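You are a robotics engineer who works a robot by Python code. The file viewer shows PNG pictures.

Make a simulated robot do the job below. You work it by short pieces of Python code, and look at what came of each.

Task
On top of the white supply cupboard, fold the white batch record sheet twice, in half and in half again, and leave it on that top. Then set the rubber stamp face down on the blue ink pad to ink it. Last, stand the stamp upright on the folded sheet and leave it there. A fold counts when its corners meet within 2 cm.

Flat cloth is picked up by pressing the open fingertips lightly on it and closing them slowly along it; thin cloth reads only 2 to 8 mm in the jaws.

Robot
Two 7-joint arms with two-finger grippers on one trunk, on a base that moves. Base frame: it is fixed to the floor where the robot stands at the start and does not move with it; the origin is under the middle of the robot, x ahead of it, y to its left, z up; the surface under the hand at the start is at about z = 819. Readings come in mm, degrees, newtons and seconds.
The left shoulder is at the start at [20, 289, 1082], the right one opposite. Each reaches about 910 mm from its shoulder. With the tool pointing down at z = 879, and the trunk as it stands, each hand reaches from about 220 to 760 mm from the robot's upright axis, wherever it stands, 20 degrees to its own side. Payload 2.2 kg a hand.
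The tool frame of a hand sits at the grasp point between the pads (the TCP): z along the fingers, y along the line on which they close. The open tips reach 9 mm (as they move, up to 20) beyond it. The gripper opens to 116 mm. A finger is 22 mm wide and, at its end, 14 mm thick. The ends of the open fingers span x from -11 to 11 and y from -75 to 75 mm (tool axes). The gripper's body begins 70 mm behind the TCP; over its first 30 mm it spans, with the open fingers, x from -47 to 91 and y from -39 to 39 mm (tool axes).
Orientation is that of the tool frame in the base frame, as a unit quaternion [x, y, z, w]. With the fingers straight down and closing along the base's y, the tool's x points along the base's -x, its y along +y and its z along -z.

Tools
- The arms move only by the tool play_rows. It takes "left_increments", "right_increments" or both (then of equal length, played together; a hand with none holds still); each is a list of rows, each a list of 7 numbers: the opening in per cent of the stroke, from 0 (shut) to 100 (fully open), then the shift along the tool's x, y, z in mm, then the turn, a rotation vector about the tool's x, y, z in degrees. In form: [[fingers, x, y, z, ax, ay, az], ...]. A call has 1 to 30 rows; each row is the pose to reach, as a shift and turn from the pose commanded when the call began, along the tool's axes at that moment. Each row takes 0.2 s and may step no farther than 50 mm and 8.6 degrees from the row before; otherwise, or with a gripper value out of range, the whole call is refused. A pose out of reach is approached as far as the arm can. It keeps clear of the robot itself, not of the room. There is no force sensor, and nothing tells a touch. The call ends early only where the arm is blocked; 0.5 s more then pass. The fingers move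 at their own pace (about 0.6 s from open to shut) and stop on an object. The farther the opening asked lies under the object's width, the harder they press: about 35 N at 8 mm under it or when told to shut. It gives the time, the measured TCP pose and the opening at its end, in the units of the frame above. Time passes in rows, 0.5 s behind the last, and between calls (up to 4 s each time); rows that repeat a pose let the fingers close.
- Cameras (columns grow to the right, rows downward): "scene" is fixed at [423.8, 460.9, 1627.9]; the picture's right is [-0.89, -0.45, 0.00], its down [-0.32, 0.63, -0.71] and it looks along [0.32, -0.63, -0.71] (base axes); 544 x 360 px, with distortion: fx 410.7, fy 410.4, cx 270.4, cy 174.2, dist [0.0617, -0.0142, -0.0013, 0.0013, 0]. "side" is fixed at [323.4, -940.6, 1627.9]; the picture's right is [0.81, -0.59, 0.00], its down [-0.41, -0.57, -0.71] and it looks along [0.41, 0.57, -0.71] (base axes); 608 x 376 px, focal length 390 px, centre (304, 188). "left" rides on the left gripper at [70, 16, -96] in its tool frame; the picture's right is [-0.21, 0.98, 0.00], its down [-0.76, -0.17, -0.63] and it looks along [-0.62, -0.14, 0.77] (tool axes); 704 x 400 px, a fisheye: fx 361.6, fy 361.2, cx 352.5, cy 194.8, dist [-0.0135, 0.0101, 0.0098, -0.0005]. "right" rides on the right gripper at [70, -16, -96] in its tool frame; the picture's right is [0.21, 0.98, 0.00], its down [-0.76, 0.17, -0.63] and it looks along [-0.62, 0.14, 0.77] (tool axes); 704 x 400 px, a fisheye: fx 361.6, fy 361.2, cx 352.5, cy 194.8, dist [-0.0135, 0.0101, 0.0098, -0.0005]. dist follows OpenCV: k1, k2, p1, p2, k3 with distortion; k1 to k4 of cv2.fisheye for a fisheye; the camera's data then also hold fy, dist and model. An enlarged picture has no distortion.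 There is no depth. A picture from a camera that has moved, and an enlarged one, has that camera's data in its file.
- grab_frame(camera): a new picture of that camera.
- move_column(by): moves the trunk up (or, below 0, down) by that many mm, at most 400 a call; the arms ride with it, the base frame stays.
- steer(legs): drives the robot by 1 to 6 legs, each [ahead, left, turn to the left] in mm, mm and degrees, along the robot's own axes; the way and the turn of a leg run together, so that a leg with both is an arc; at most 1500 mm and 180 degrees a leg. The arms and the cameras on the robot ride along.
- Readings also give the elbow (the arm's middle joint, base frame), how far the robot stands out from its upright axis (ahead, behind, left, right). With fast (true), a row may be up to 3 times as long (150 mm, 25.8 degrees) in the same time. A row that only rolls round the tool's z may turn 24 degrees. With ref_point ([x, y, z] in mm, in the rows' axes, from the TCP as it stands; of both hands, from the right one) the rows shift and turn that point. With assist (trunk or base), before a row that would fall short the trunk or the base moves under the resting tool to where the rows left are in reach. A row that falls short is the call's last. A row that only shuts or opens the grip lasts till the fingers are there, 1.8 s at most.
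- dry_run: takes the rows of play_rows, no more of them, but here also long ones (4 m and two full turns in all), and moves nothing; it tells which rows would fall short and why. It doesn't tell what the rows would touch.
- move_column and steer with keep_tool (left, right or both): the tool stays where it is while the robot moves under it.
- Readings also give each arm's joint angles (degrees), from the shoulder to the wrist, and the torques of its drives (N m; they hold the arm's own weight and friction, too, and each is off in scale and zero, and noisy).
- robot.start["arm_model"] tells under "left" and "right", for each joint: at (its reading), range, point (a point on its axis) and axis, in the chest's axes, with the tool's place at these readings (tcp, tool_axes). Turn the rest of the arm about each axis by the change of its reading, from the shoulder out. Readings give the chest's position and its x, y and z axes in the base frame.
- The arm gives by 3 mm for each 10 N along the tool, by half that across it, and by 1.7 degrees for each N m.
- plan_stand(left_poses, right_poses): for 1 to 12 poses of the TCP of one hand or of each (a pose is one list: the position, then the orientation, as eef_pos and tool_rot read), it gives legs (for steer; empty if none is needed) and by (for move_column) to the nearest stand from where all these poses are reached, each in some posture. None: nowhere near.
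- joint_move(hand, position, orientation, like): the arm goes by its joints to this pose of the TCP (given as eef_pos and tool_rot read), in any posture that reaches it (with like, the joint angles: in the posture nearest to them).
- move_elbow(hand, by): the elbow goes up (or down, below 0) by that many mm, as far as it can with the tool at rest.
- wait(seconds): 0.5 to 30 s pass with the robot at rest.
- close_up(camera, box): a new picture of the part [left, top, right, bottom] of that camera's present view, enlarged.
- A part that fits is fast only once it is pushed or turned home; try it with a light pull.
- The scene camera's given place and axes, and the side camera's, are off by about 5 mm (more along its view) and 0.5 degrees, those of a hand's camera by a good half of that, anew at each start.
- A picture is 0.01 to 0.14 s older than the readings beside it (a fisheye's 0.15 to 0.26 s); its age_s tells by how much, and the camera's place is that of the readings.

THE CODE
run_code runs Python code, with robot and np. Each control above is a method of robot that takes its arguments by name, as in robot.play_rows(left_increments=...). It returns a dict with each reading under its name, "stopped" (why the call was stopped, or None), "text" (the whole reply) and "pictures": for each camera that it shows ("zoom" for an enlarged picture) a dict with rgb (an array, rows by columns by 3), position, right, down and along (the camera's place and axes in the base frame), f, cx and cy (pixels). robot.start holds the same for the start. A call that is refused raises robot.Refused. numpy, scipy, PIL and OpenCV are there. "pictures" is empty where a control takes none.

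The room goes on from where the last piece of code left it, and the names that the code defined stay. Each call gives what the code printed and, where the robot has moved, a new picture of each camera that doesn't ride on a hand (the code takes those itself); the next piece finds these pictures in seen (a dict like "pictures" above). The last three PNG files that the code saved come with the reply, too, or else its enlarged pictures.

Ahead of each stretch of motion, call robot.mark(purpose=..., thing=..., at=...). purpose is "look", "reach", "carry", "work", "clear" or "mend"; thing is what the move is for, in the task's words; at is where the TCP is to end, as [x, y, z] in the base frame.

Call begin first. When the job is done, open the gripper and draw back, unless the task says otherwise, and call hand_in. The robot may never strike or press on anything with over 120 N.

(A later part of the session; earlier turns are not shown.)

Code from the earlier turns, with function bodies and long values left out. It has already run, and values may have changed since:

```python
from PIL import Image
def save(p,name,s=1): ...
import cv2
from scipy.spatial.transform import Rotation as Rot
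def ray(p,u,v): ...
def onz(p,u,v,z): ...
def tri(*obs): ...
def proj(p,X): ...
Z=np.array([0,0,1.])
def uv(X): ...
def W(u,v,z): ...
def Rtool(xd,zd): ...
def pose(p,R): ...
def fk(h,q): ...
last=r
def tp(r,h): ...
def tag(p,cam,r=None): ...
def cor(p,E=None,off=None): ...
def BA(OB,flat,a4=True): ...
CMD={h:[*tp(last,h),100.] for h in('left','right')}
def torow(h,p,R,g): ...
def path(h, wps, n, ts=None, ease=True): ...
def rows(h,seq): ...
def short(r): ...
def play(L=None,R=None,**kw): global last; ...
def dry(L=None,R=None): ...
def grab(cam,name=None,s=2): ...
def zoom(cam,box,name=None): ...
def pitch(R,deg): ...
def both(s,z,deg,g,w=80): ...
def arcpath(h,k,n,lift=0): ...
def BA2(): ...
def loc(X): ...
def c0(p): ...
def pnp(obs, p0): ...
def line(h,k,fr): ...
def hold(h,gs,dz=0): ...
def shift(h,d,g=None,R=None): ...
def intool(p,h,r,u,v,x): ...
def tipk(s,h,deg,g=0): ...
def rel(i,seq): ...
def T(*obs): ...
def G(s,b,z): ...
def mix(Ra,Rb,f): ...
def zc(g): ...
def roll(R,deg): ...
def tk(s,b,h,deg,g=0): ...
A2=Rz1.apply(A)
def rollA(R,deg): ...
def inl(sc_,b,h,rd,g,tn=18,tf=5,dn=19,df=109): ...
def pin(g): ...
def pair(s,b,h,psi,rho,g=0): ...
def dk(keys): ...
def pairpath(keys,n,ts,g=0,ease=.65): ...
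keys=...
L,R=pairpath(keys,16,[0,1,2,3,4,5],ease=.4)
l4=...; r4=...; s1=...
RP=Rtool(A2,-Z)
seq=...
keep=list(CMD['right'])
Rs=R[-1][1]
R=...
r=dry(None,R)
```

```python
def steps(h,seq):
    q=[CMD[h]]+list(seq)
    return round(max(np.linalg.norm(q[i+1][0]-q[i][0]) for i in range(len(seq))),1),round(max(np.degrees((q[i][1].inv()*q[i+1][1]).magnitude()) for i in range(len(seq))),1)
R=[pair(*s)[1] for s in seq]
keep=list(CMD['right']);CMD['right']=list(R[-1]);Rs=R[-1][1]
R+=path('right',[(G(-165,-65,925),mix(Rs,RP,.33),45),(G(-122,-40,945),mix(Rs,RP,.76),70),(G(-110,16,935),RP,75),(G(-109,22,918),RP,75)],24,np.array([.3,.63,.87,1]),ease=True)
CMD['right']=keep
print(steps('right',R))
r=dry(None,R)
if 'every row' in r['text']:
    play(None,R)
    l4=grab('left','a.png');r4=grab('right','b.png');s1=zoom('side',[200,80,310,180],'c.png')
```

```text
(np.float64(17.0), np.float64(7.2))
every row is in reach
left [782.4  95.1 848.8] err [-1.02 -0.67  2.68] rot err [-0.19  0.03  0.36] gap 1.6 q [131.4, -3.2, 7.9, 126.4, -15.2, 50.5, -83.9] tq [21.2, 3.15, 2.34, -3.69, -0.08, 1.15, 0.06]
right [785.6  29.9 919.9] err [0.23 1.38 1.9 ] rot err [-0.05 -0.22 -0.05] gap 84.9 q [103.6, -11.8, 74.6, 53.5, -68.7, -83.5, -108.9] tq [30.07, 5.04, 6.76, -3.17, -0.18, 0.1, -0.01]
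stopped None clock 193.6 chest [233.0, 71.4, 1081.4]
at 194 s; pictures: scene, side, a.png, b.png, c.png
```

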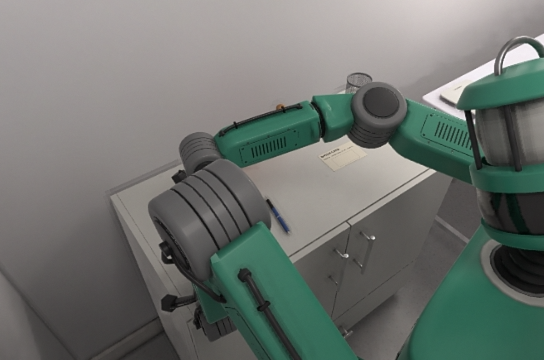

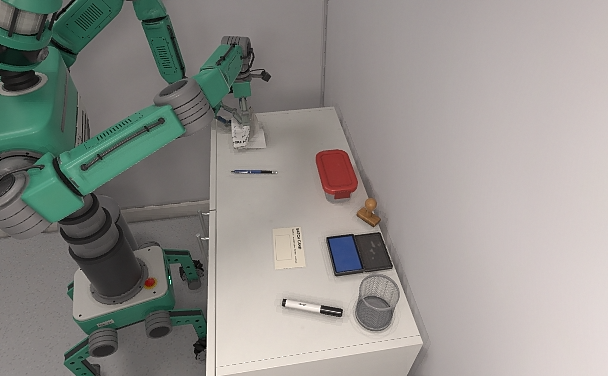

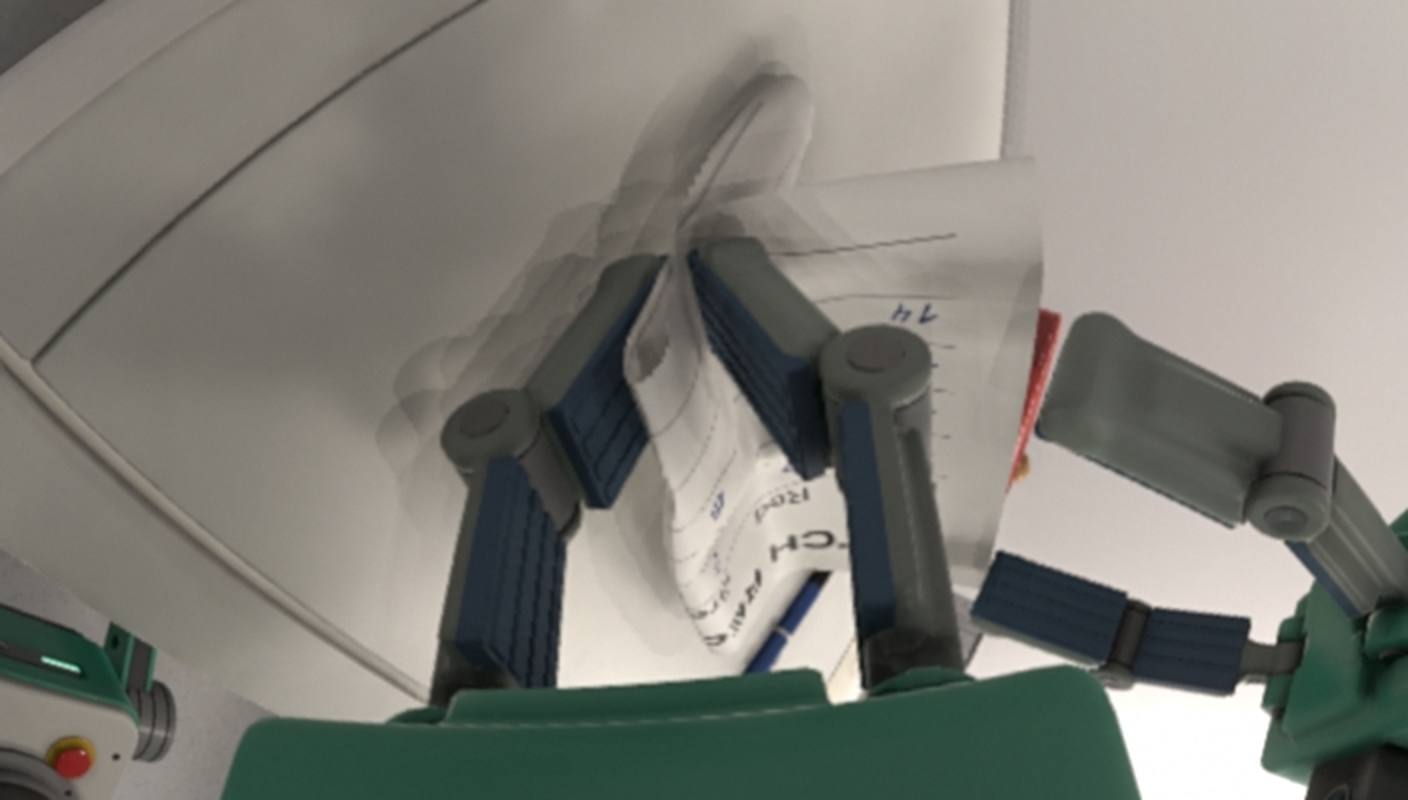

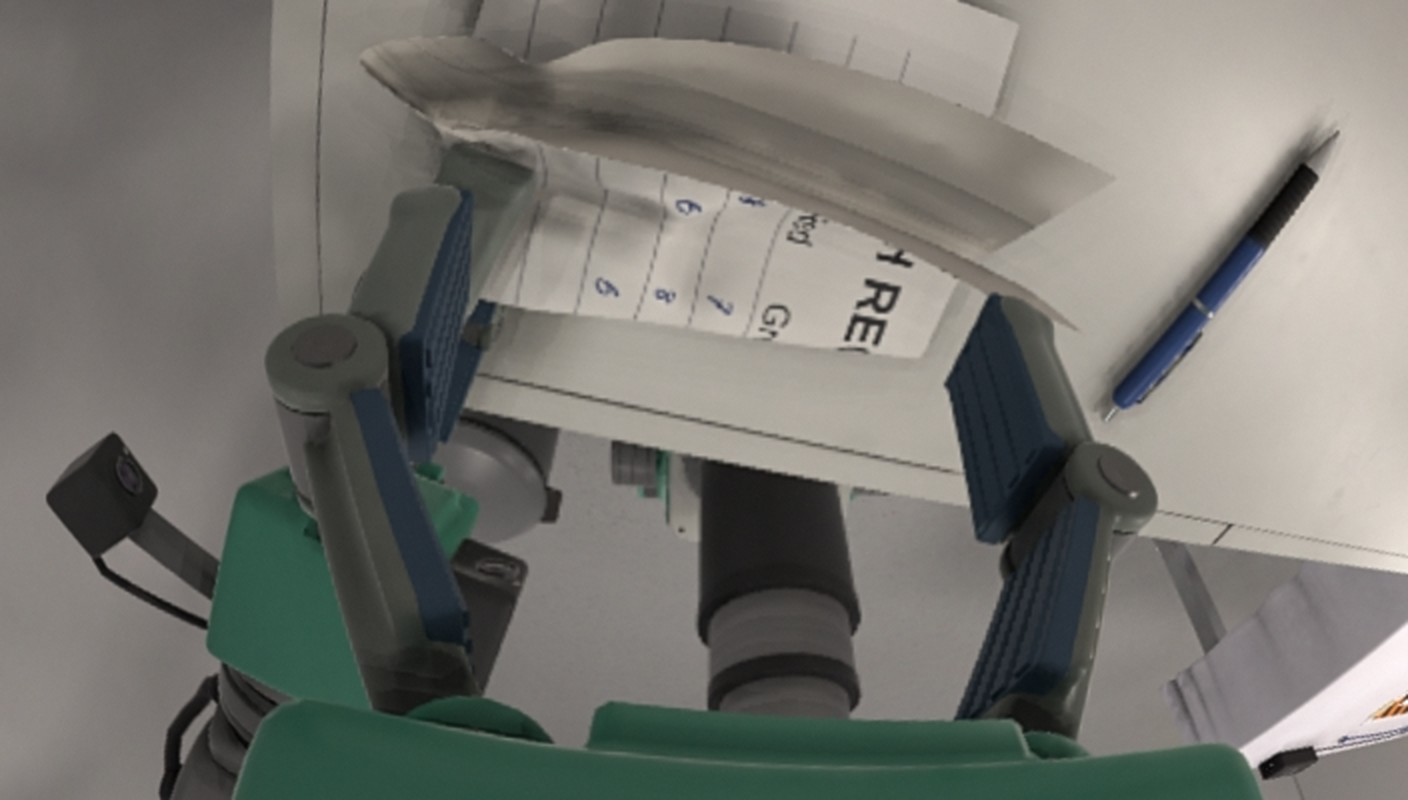

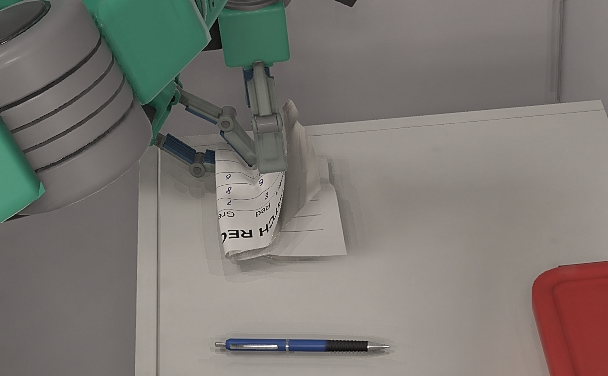

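```python
print('outer right',T((r4,540,165),(l4,983/2,587/2)))
print('tube end',T((r4,360/2,58/2),(l4,1033/2,156/2),(s1,290,99)))
print('inner right',T((r4,1116/2,177/2),(s1,322,185)))
print('lower right',T((r4,1020/2,22/2),(s1,346,255)))
print('loop right',T((r4,922/2,358/2),(l4,712/2,650/2),(s1,224,258)))
print(loc(tp(last,'right')[0]))
s2=zoom('side',[225,100,285,158],'a.png')
```

```text
outer right (array([-102.97,  -44.27,  901.15]), [1.3, 1.3])
tube end (array([-81.86,  94.71, 887.02]), [1.6, 0.4, 1.4])
inner right (array([-73.38, -44.58, 890.61]), [2.3, 2.3])
lower right (array([-57.89, -48.49, 816.03]), [1.2, 1.2])
loop right (array([-159.28,  -49.89,  833.47]), [2.6, 3.3, 1.4])
[-109.33   23.36  919.9 ]
at 194 s; pictures: a.png
```

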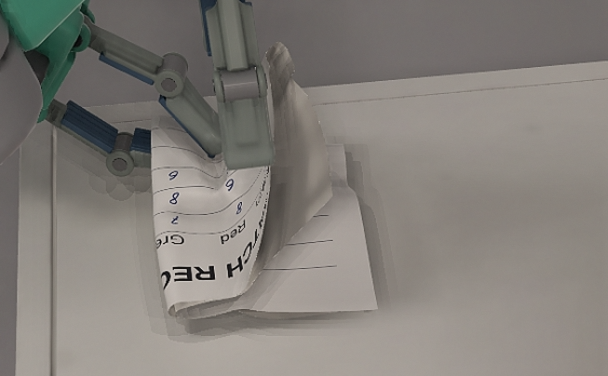

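```python
def yz(R,d): return Rot.from_euler('z',d,degrees=True)*R
robot.mark(purpose='work',thing='batch record sheet',at=[float(x) for x in G(-83,21,834)])
R=path('right',[(G(-115,21,917),yz(RP,-8),75),(G(-114,21,899),yz(RP,-8),75),(G(-100,21,889),yz(RP,-6),75),(G(-89,21,871),yz(RP,-3),75),(G(-83,21,853),RP,75),(G(-82,21,842),RP,75)],16,np.array([1,2,3,4,5,5.8]))
print(steps('right',R))
r=dry(None,R)
if 'every row' in r['text']:
    play(None,R)
    l4=grab('left','a.png');r4=grab('right','b.png');s2=zoom('side',[220,100,290,162],'c.png')
```

```text
(np.float64(10.4), np.float64(2.5))
every row is in reach
left [782.6  95.  848.5] err [-0.82 -0.77  2.38] rot err [-0.1   0.19  0.28] gap 1.6 q [131.5, -3.2, 7.9, 126.4, -15.1, 50.3, -83.8] tq [22.05, 3.01, 2.16, -3.45, -0.15, 1.28, 0.08]
right [810.7  18.  844.6] err [0.84 0.9  2.6 ] rot err [ 0.22 -0.05  0.07] gap 84.9 q [95.8, -14.8, 70.6, 44.4, -70.9, -79.4, -114.8] tq [29.88, 2.74, 5.81, -2.89, -0.21, 0.11, -0.02]
stopped None clock 197.7 chest [231.9, 71.2, 1080.1]
at 198 s; pictures: scene, side, a.png, b.png, c.png
```

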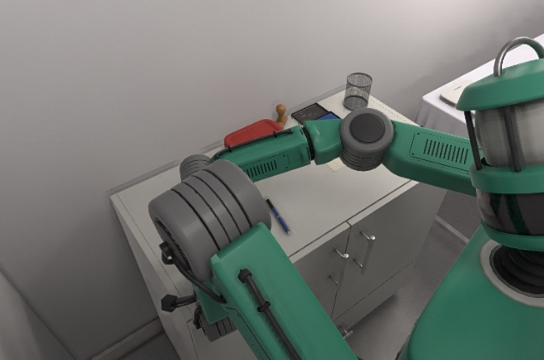

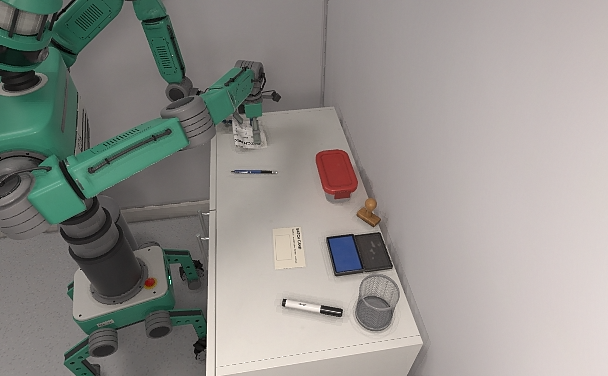

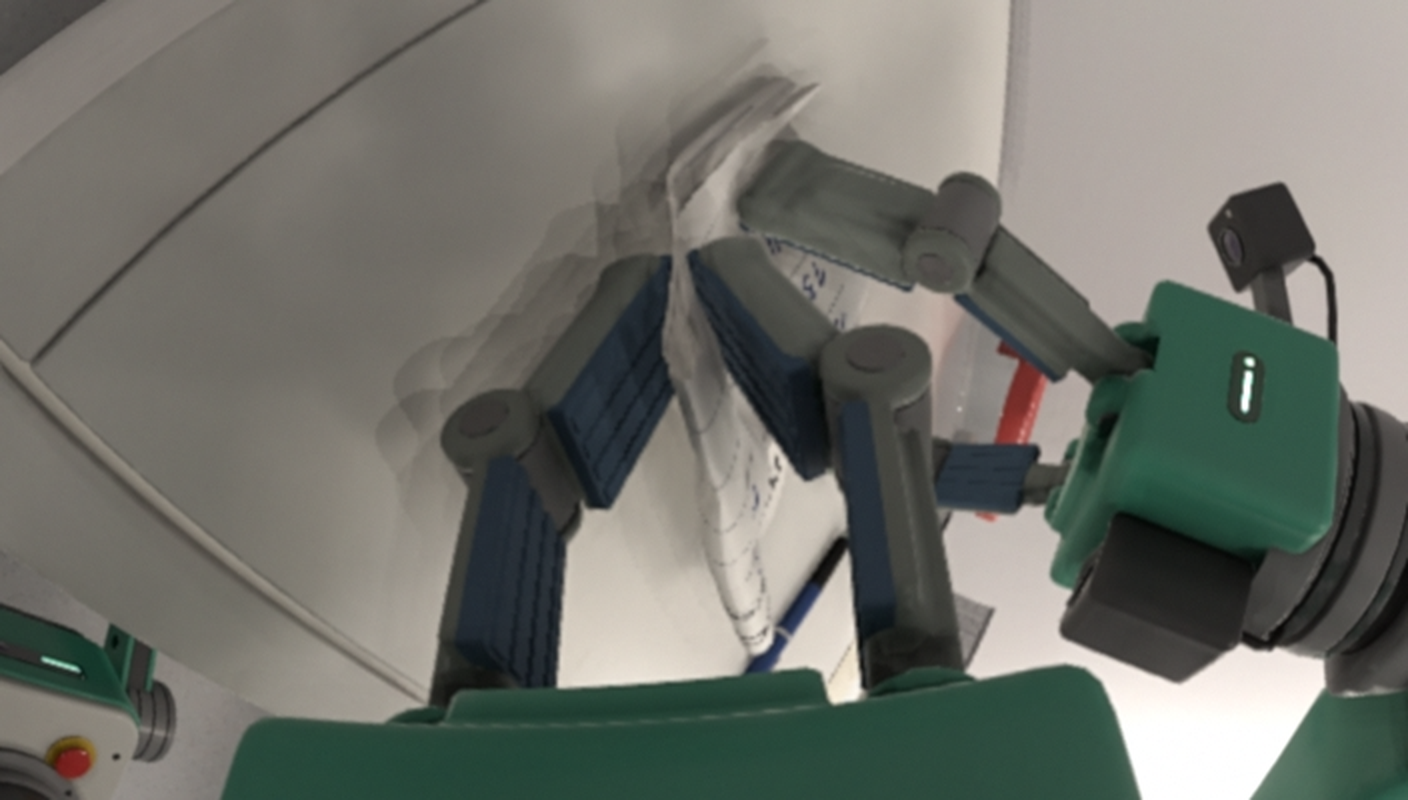

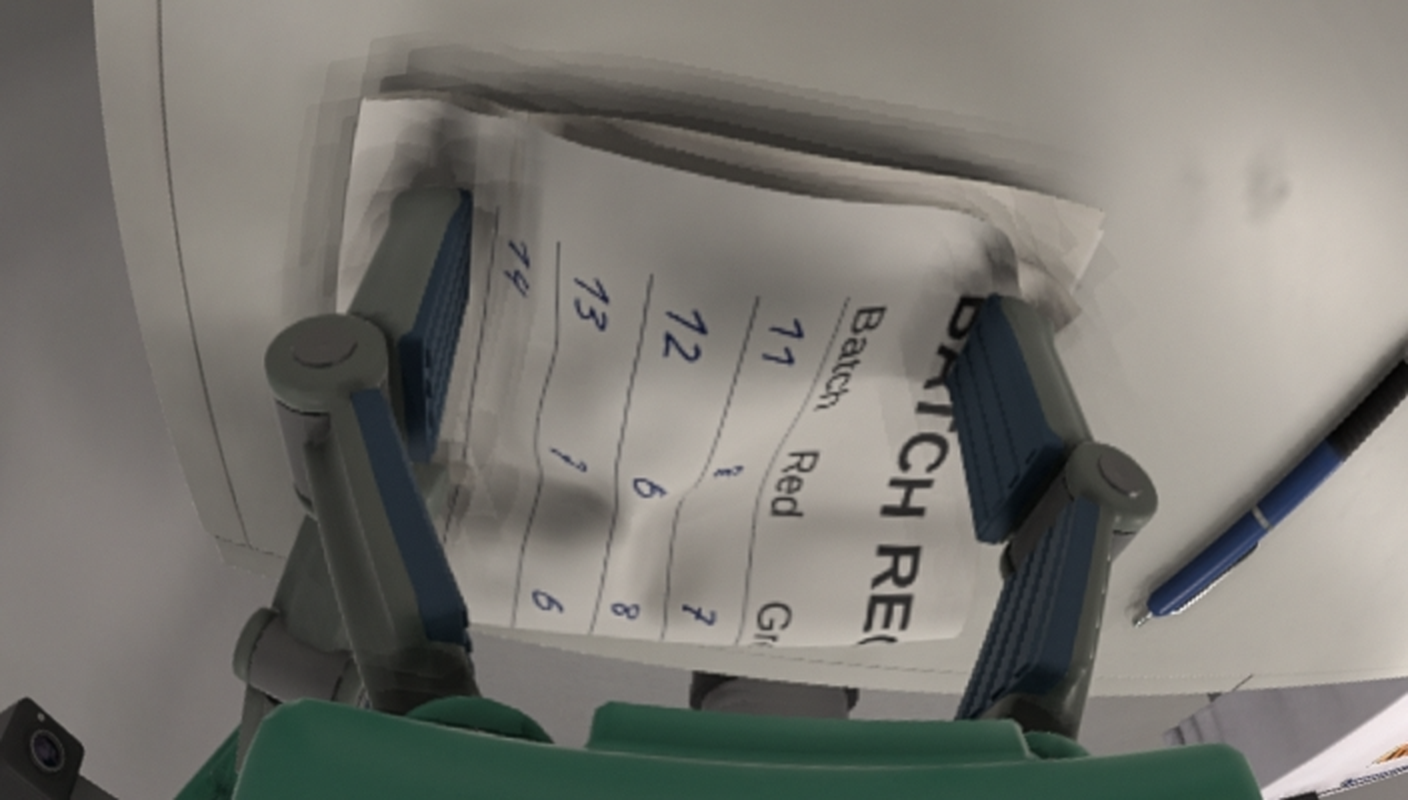

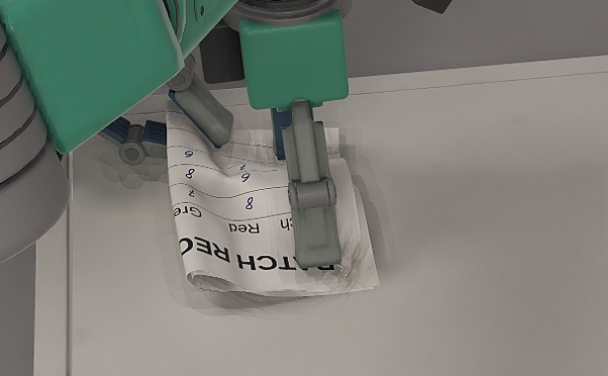

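```python
ra=zoom('right',[440,60,590,200],'a.png');rb=zoom('right',[150,10,300,140],'b.png');s2=zoom('side',[232,130,280,160],'c.png')
```

```text
at 198 s; pictures: a.png, b.png, c.png
```

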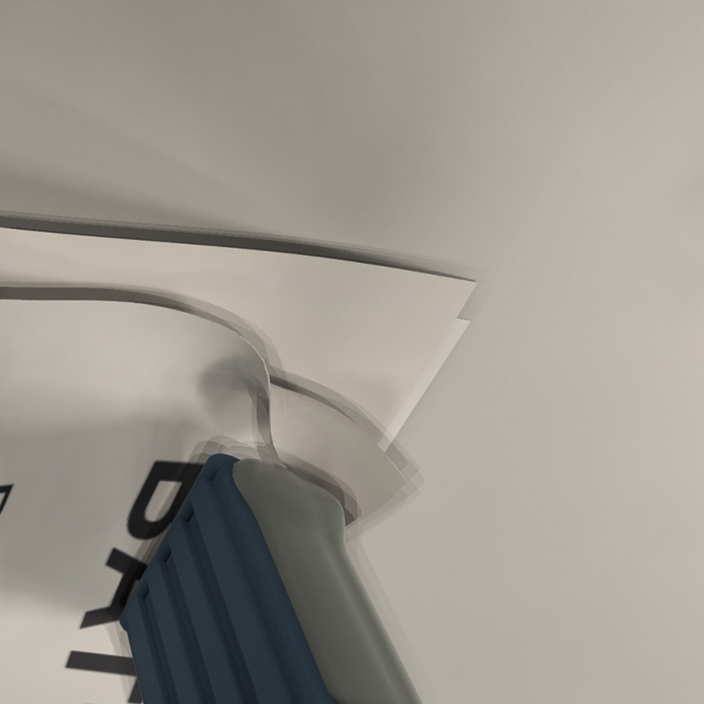

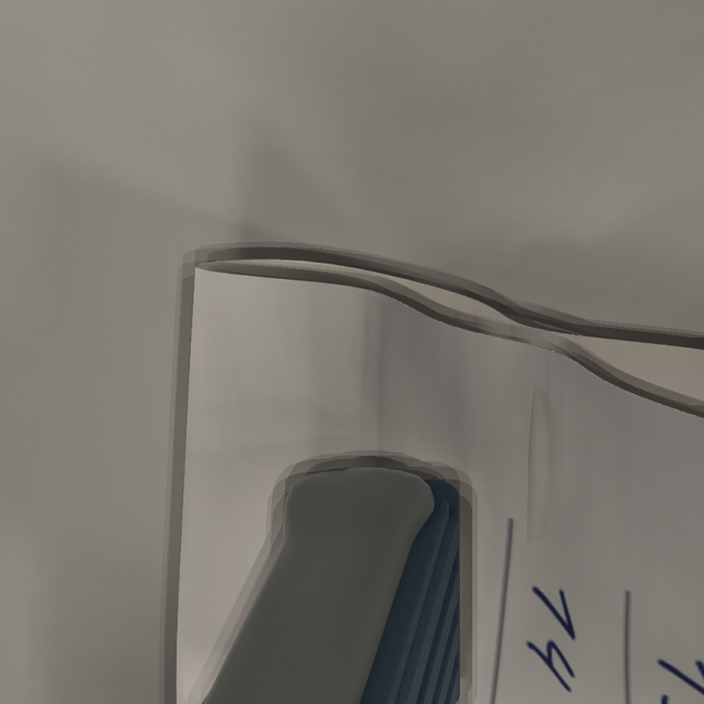

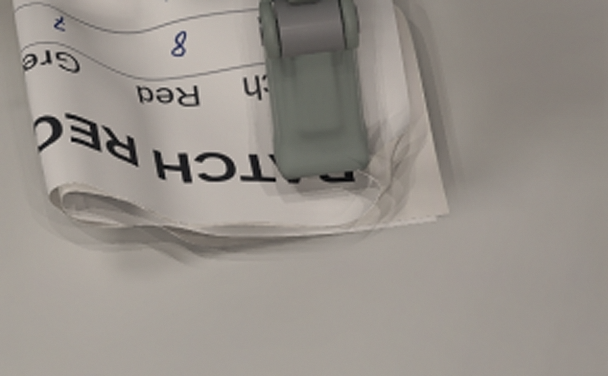

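```python
def enh(p,name,lo=1,hi=99.5):
    im=np.asarray(p['rgb']).astype(float);g=im.mean(2);a,b=np.percentile(g[g>90],[lo,hi])
    Image.fromarray(np.clip((im-a)/(b-a)*255,0,255).astype(np.uint8)).save(name)
ra=zoom('right',[475,90,565,180]);enh(ra,'a.png')
s2=zoom('side',[215,110,315,172]);im=np.asarray(s2['rgb']);q=dict(rgb=cv2.resize(im[170:280,220:370],None,fx=5,fy=5,interpolation=cv2.INTER_CUBIC));enh(q,'b.png')
print([loc(onz(c0(ra),u,v,z)) for u,v,z in [(352,352,826)]])
```

```text
[array([-65.69, -31.8 , 826.  ])]
at 198 s; pictures: a.png, b.png
```

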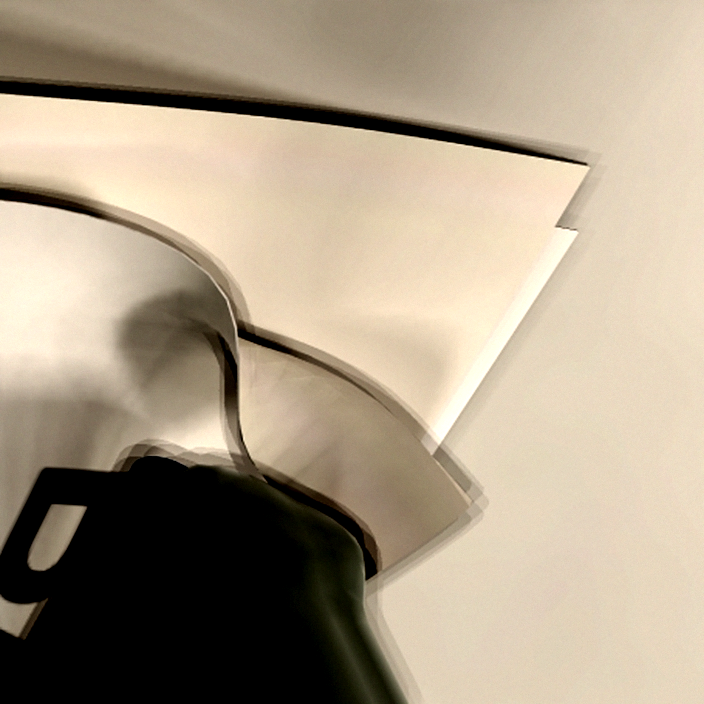

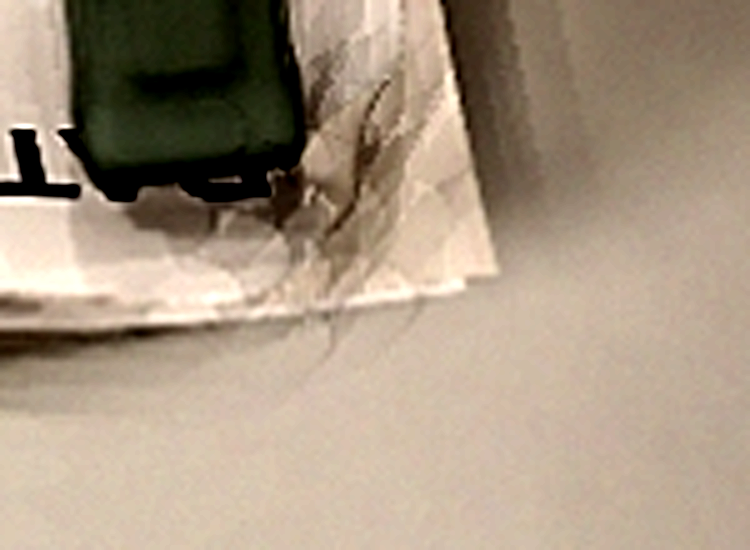

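```python
robot.mark(purpose='mend',thing='batch record sheet',at=[float(x) for x in G(-92,25,856)])
R=path('right',[(G(-83,21,853),RP,75),(G(-93,26,857),RP,75)],5)
play(None,R)
r4=grab('right','a.png');ra=zoom('right',[450,50,590,190]);enh(ra,'b.png');s2=zoom('side',[220,110,290,162],'c.png')
```

```text
left [782.5  95.  848.8] err [-0.92 -0.77  2.68] rot err [-0.19  0.03  0.36] gap 1.6 q [131.5, -3.2, 7.9, 126.5, -15.2, 50.4, -83.8] tq [21.39, 3.64, 1.81, -3.51, -0.02, 1.13, 0.06]
right [801.6  27.7 859.2] err [-0.07  1.71  2.2 ] rot err [ 0.22 -0.05 -0.05] gap 84.9 q [97.8, -14.5, 70.8, 47.2, -70.0, -79.7, -112.6] tq [29.65, 2.35, 6.56, -3.89, -0.13, -0.06, -0.08]
stopped None clock 199.1 chest [231.9, 71.1, 1080.1]
at 199 s; pictures: scene, side, a.png, b.png, c.png
```

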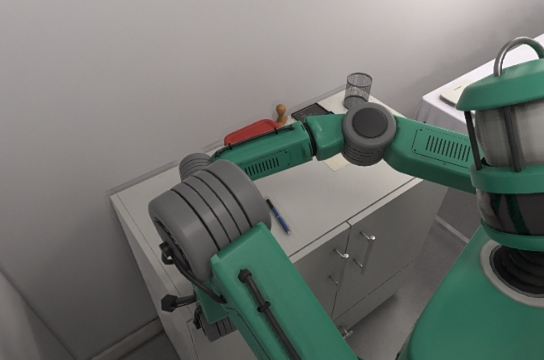

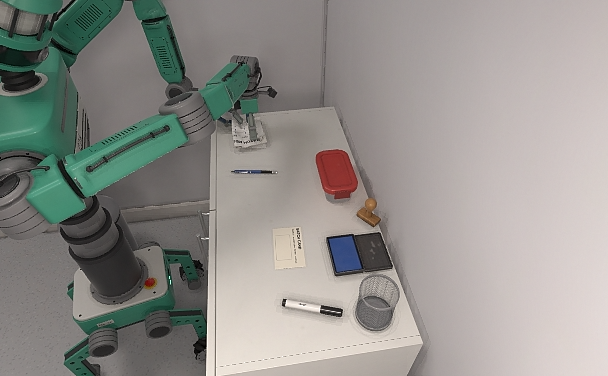

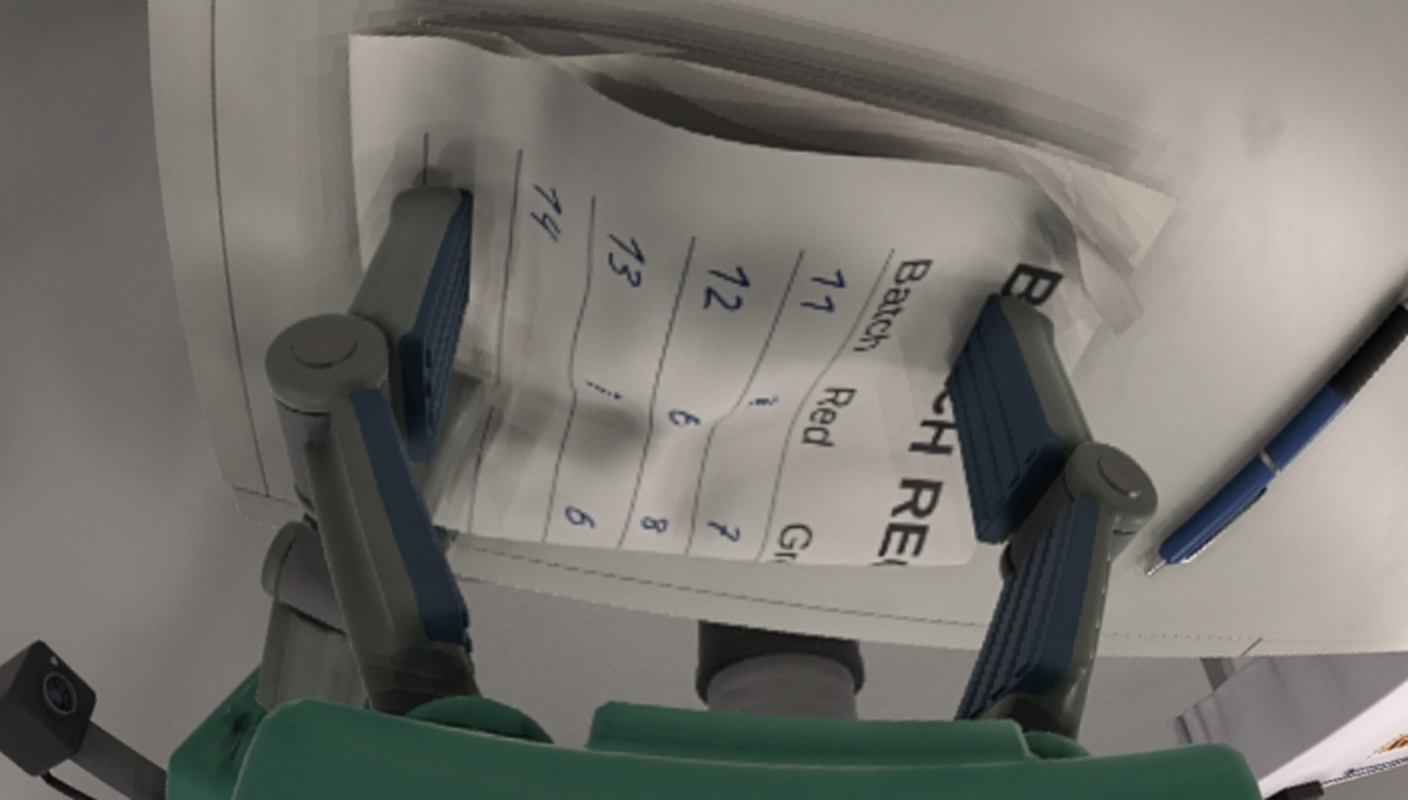

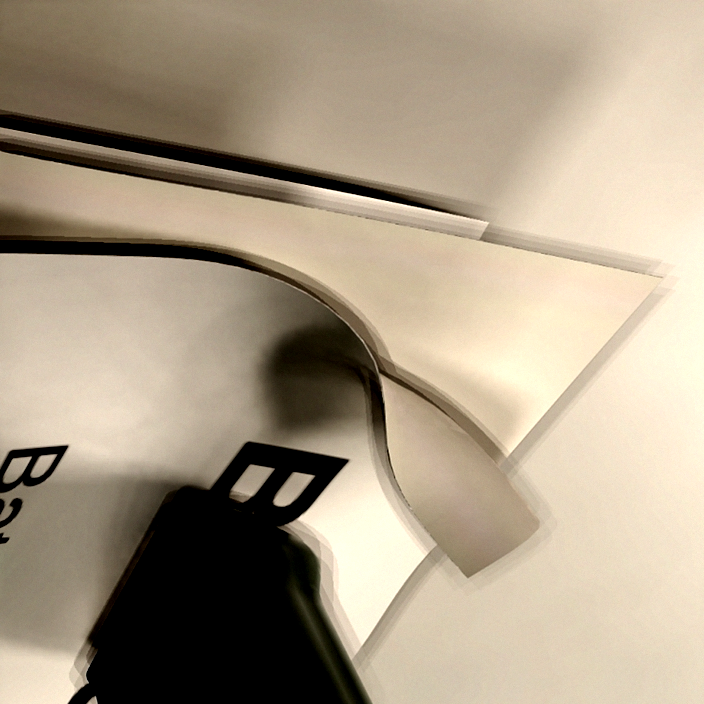

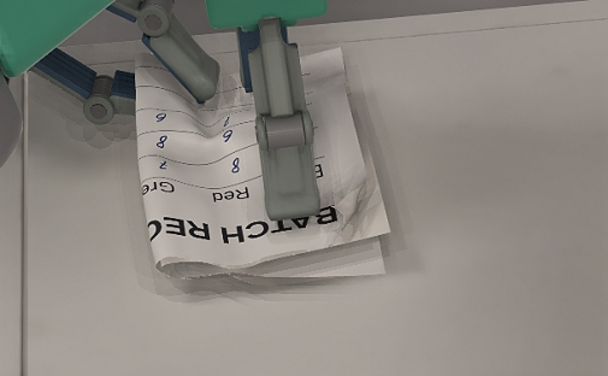

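```python
s3=zoom('side',[215,110,315,172]);im=np.asarray(s3['rgb']);q=dict(rgb=cv2.resize(im[160:280,220:370],None,fx=5,fy=5,interpolation=cv2.INTER_CUBIC));
pts=[]
for z in (840,845,850,855,860):
    X=onz(c0(ra),468,577,z);pp=(proj(c0(s3),X)[0]-[220,160])*5;print(z,loc(X),pp);pts.append(pp)
enh(q,'a.png')
print('inner',T((ra,664,277),(s2,390,233)),'lower',T((ra,488,222),(s2,385,273)))
print('curl side',[loc(onz(c0(ra),539,525,z)) for z in (842,848)],'curl root',[loc(onz(c0(ra),380,372,z)) for z in (842,848)])
l4=grab('left','b.png')
```

```text
840 [-86.68 -51.32 840.  ] [163.55 224.62]
845 [-84.08 -46.87 845.  ] [178.21 158.25]
850 [-81.48 -42.43 850.  ] [192.87  91.88]
855 [-78.88 -37.98 855.  ] [207.54  25.5 ]
860 [-76.28 -33.54 860.  ] [222.2  -40.89]
inner (array([-54.5 , -49.64, 839.56]), [1.5, 1.5]) lower (array([-58.24, -48.56, 816.58]), [1.6, 1.6])
curl side [array([-78.95, -52.51, 842.  ]), array([-76.22, -47.01, 848.  ])] curl root [array([-67.86, -29.25, 842.  ]), array([-65.77, -25.09, 848.  ])]
at 199 s; pictures: a.png, b.png
```

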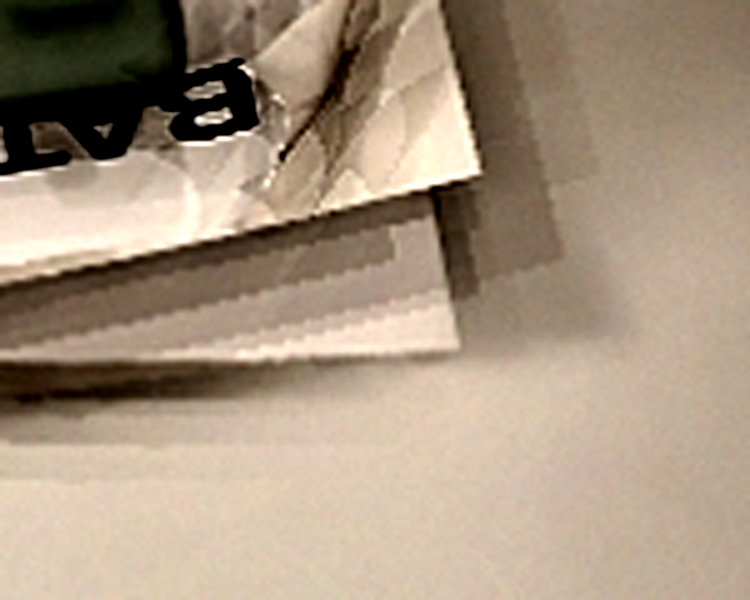

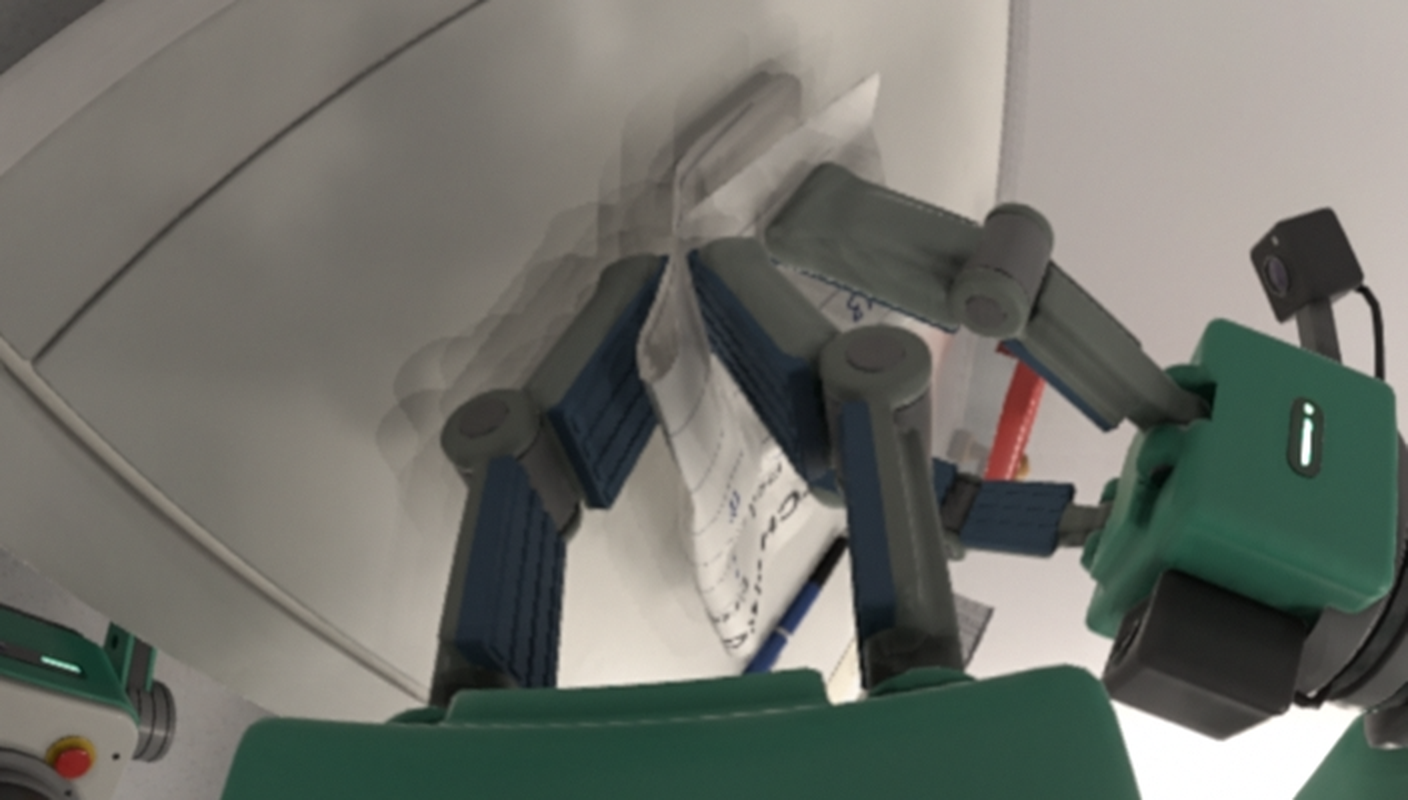

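```python
robot.mark(purpose='mend',thing='batch record sheet',at=[float(x) for x in G(-56,9,835)])
R=path('right',[(G(-94,14,848),yz(RP,-5),75),(G(-92,13,839.5),yz(RP,-5),75),(G(-75,11,839),yz(RP,-4),75),(G(-56,9,839),yz(RP,-3),75)],14,np.array([1,1.8,3.2,4.6]))
r=dry(None,R)
if 'every row' in r['text']:
    play(None,R)
    r4=grab('right','a.png');ra=zoom('right',[440,70,590,220]);enh(ra,'b.png');s2=zoom('side',[220,110,290,162],'c.png')
```

```text
every row is in reach
left [783.8  95.9 849.9] err [0.38 0.13 3.78] rot err [-0.1   0.08  0.38] gap 1.6 q [131.4, -3.4, 8.0, 126.3, -14.8, 50.4, -83.8] tq [21.67, 3.61, 0.85, -2.13, 0.0, 0.99, 0.07]
right [829.1  -0.5 841.2] err [-0.05  3.56  2.2 ] rot err [ 0.36  0.03 -0.1 ] gap 84.9 q [94.2, -15.8, 70.4, 37.3, -70.7, -80.5, -117.3] tq [31.19, 4.14, 4.06, -4.41, -0.68, 0.08, -0.08]
stopped None clock 202.4 chest [232.0, 71.1, 1080.5]
at 202 s; pictures: scene, side, a.png, b.png, c.png
```

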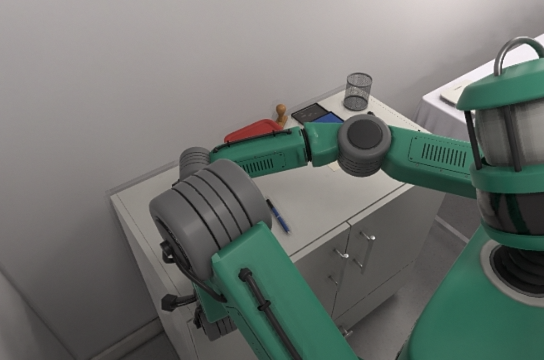

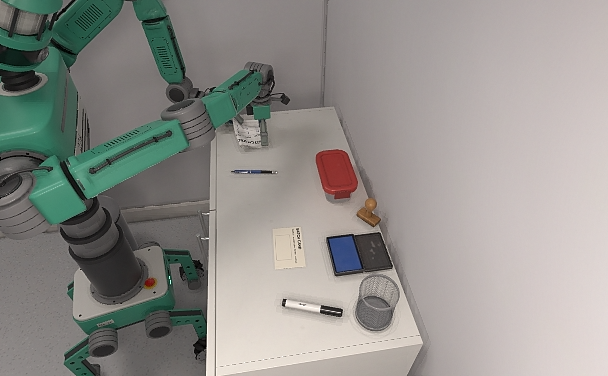

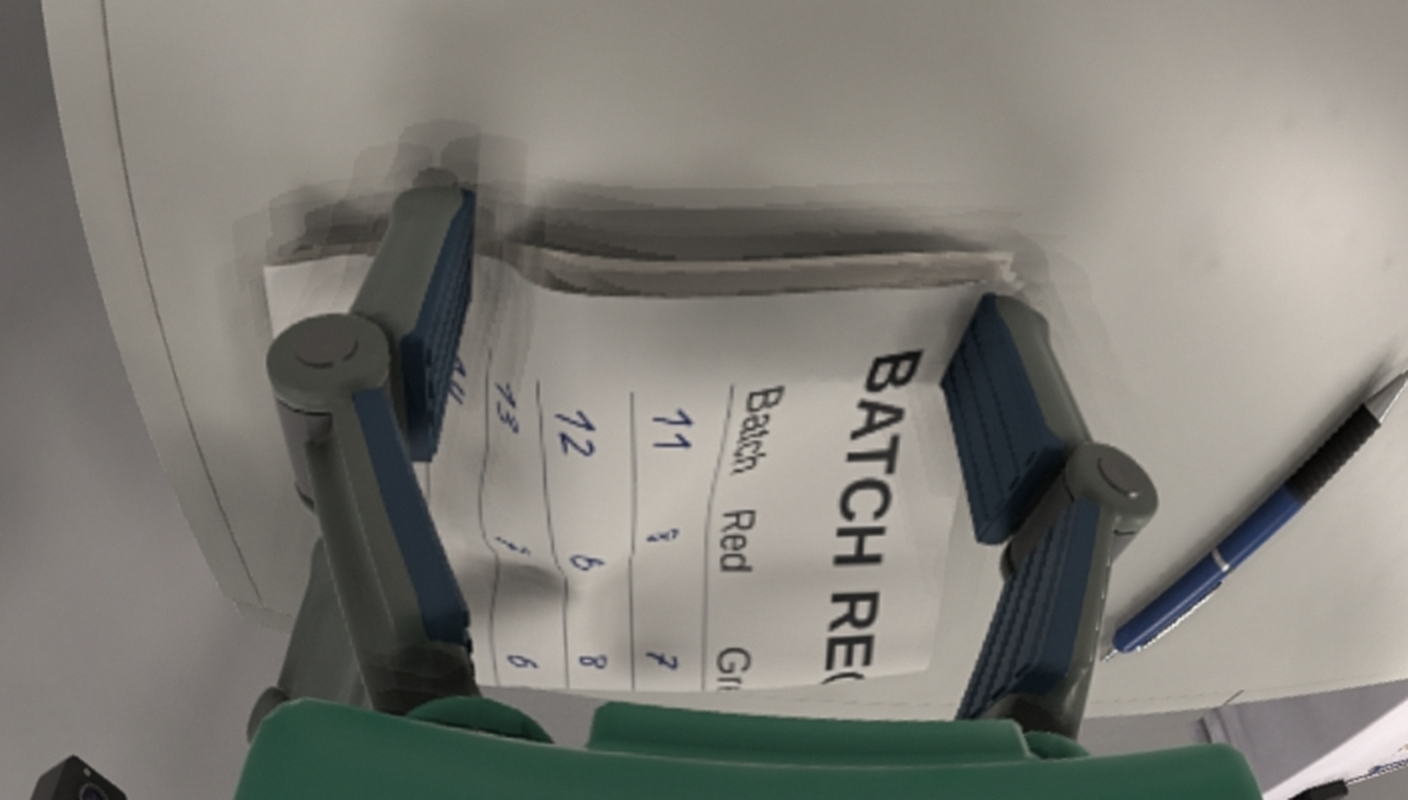

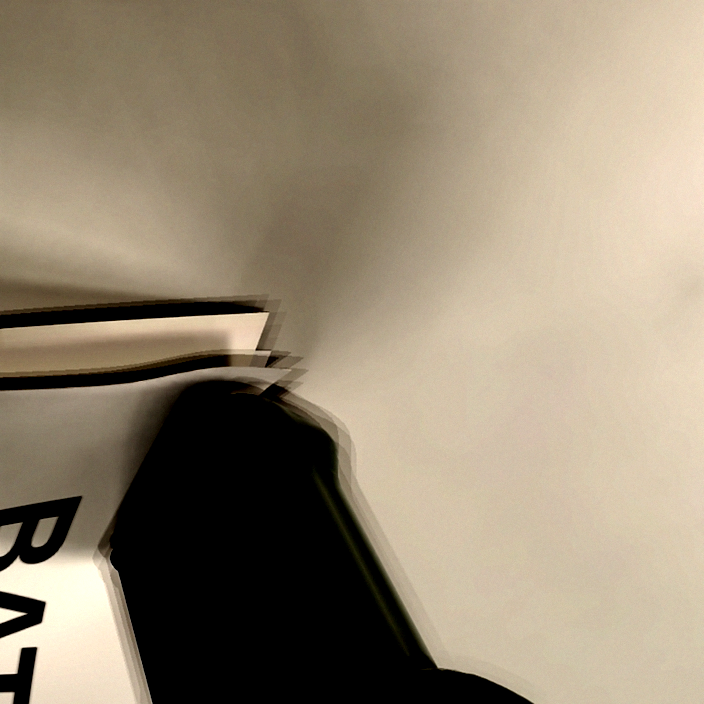

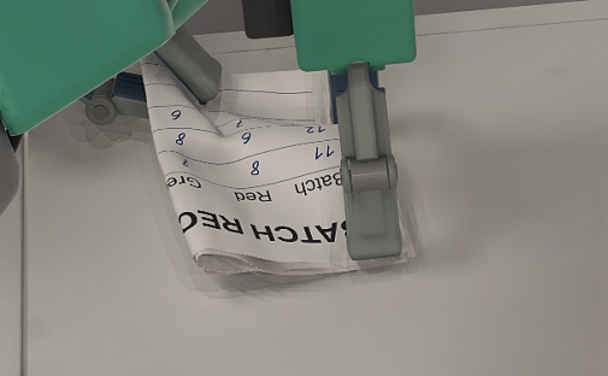

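```python
robot.mark(purpose='work',thing='batch record sheet',at=[float(x) for x in G(-150,78,845)])
seqL=[(-122,25,16,-90,55,0)]*2+[(-122,25,18,-90,55,10),(-122,25,21,-90,55,20),(-123,25,23,-90,55,24),(-130,25,26,-90,55,24),(-143,25,33,-90,55,24),(-156,25,44,-90,54,24),(-162,25,54,-90,50,24)]
L=[pair(*s)[0] for s in seqL]
Rp=yz(RP,-3)
R=[(G(-56.5,9,836),Rp,75)]+[(G(-56.5,9,833.5),Rp,75)]*(len(L)-1)
r=dry(L,R)
if 'every row' in r['text']:
    play(L,R)
    l4=grab('left','a.png');r4=grab('right','b.png');s2=zoom('side',[220,110,290,162],'c.png')
```

```text
every row is in reach
left [746.5 111.2 886.5] err [-1.01  0.28  1.08] rot err [-0.27  0.17  0.24] gap 26.1 q [141.6, -2.1, 8.9, 134.0, -15.7, 43.1, -81.5] tq [18.61, 4.84, 2.12, -3.69, -0.23, 0.93, 0.09]
right [830.1  -2.5 837.7] err [1.41 1.37 4.2 ] rot err [ 0.33 -0.08  0.03] gap 85.2 q [93.8, -15.8, 70.1, 36.9, -70.8, -80.2, -117.7] tq [28.01, 2.14, 4.01, -2.82, -0.26, -0.01, -0.06]
stopped None clock 204.6 chest [232.2, 70.4, 1080.7]
at 205 s; pictures: scene, side, a.png, b.png, c.png
```

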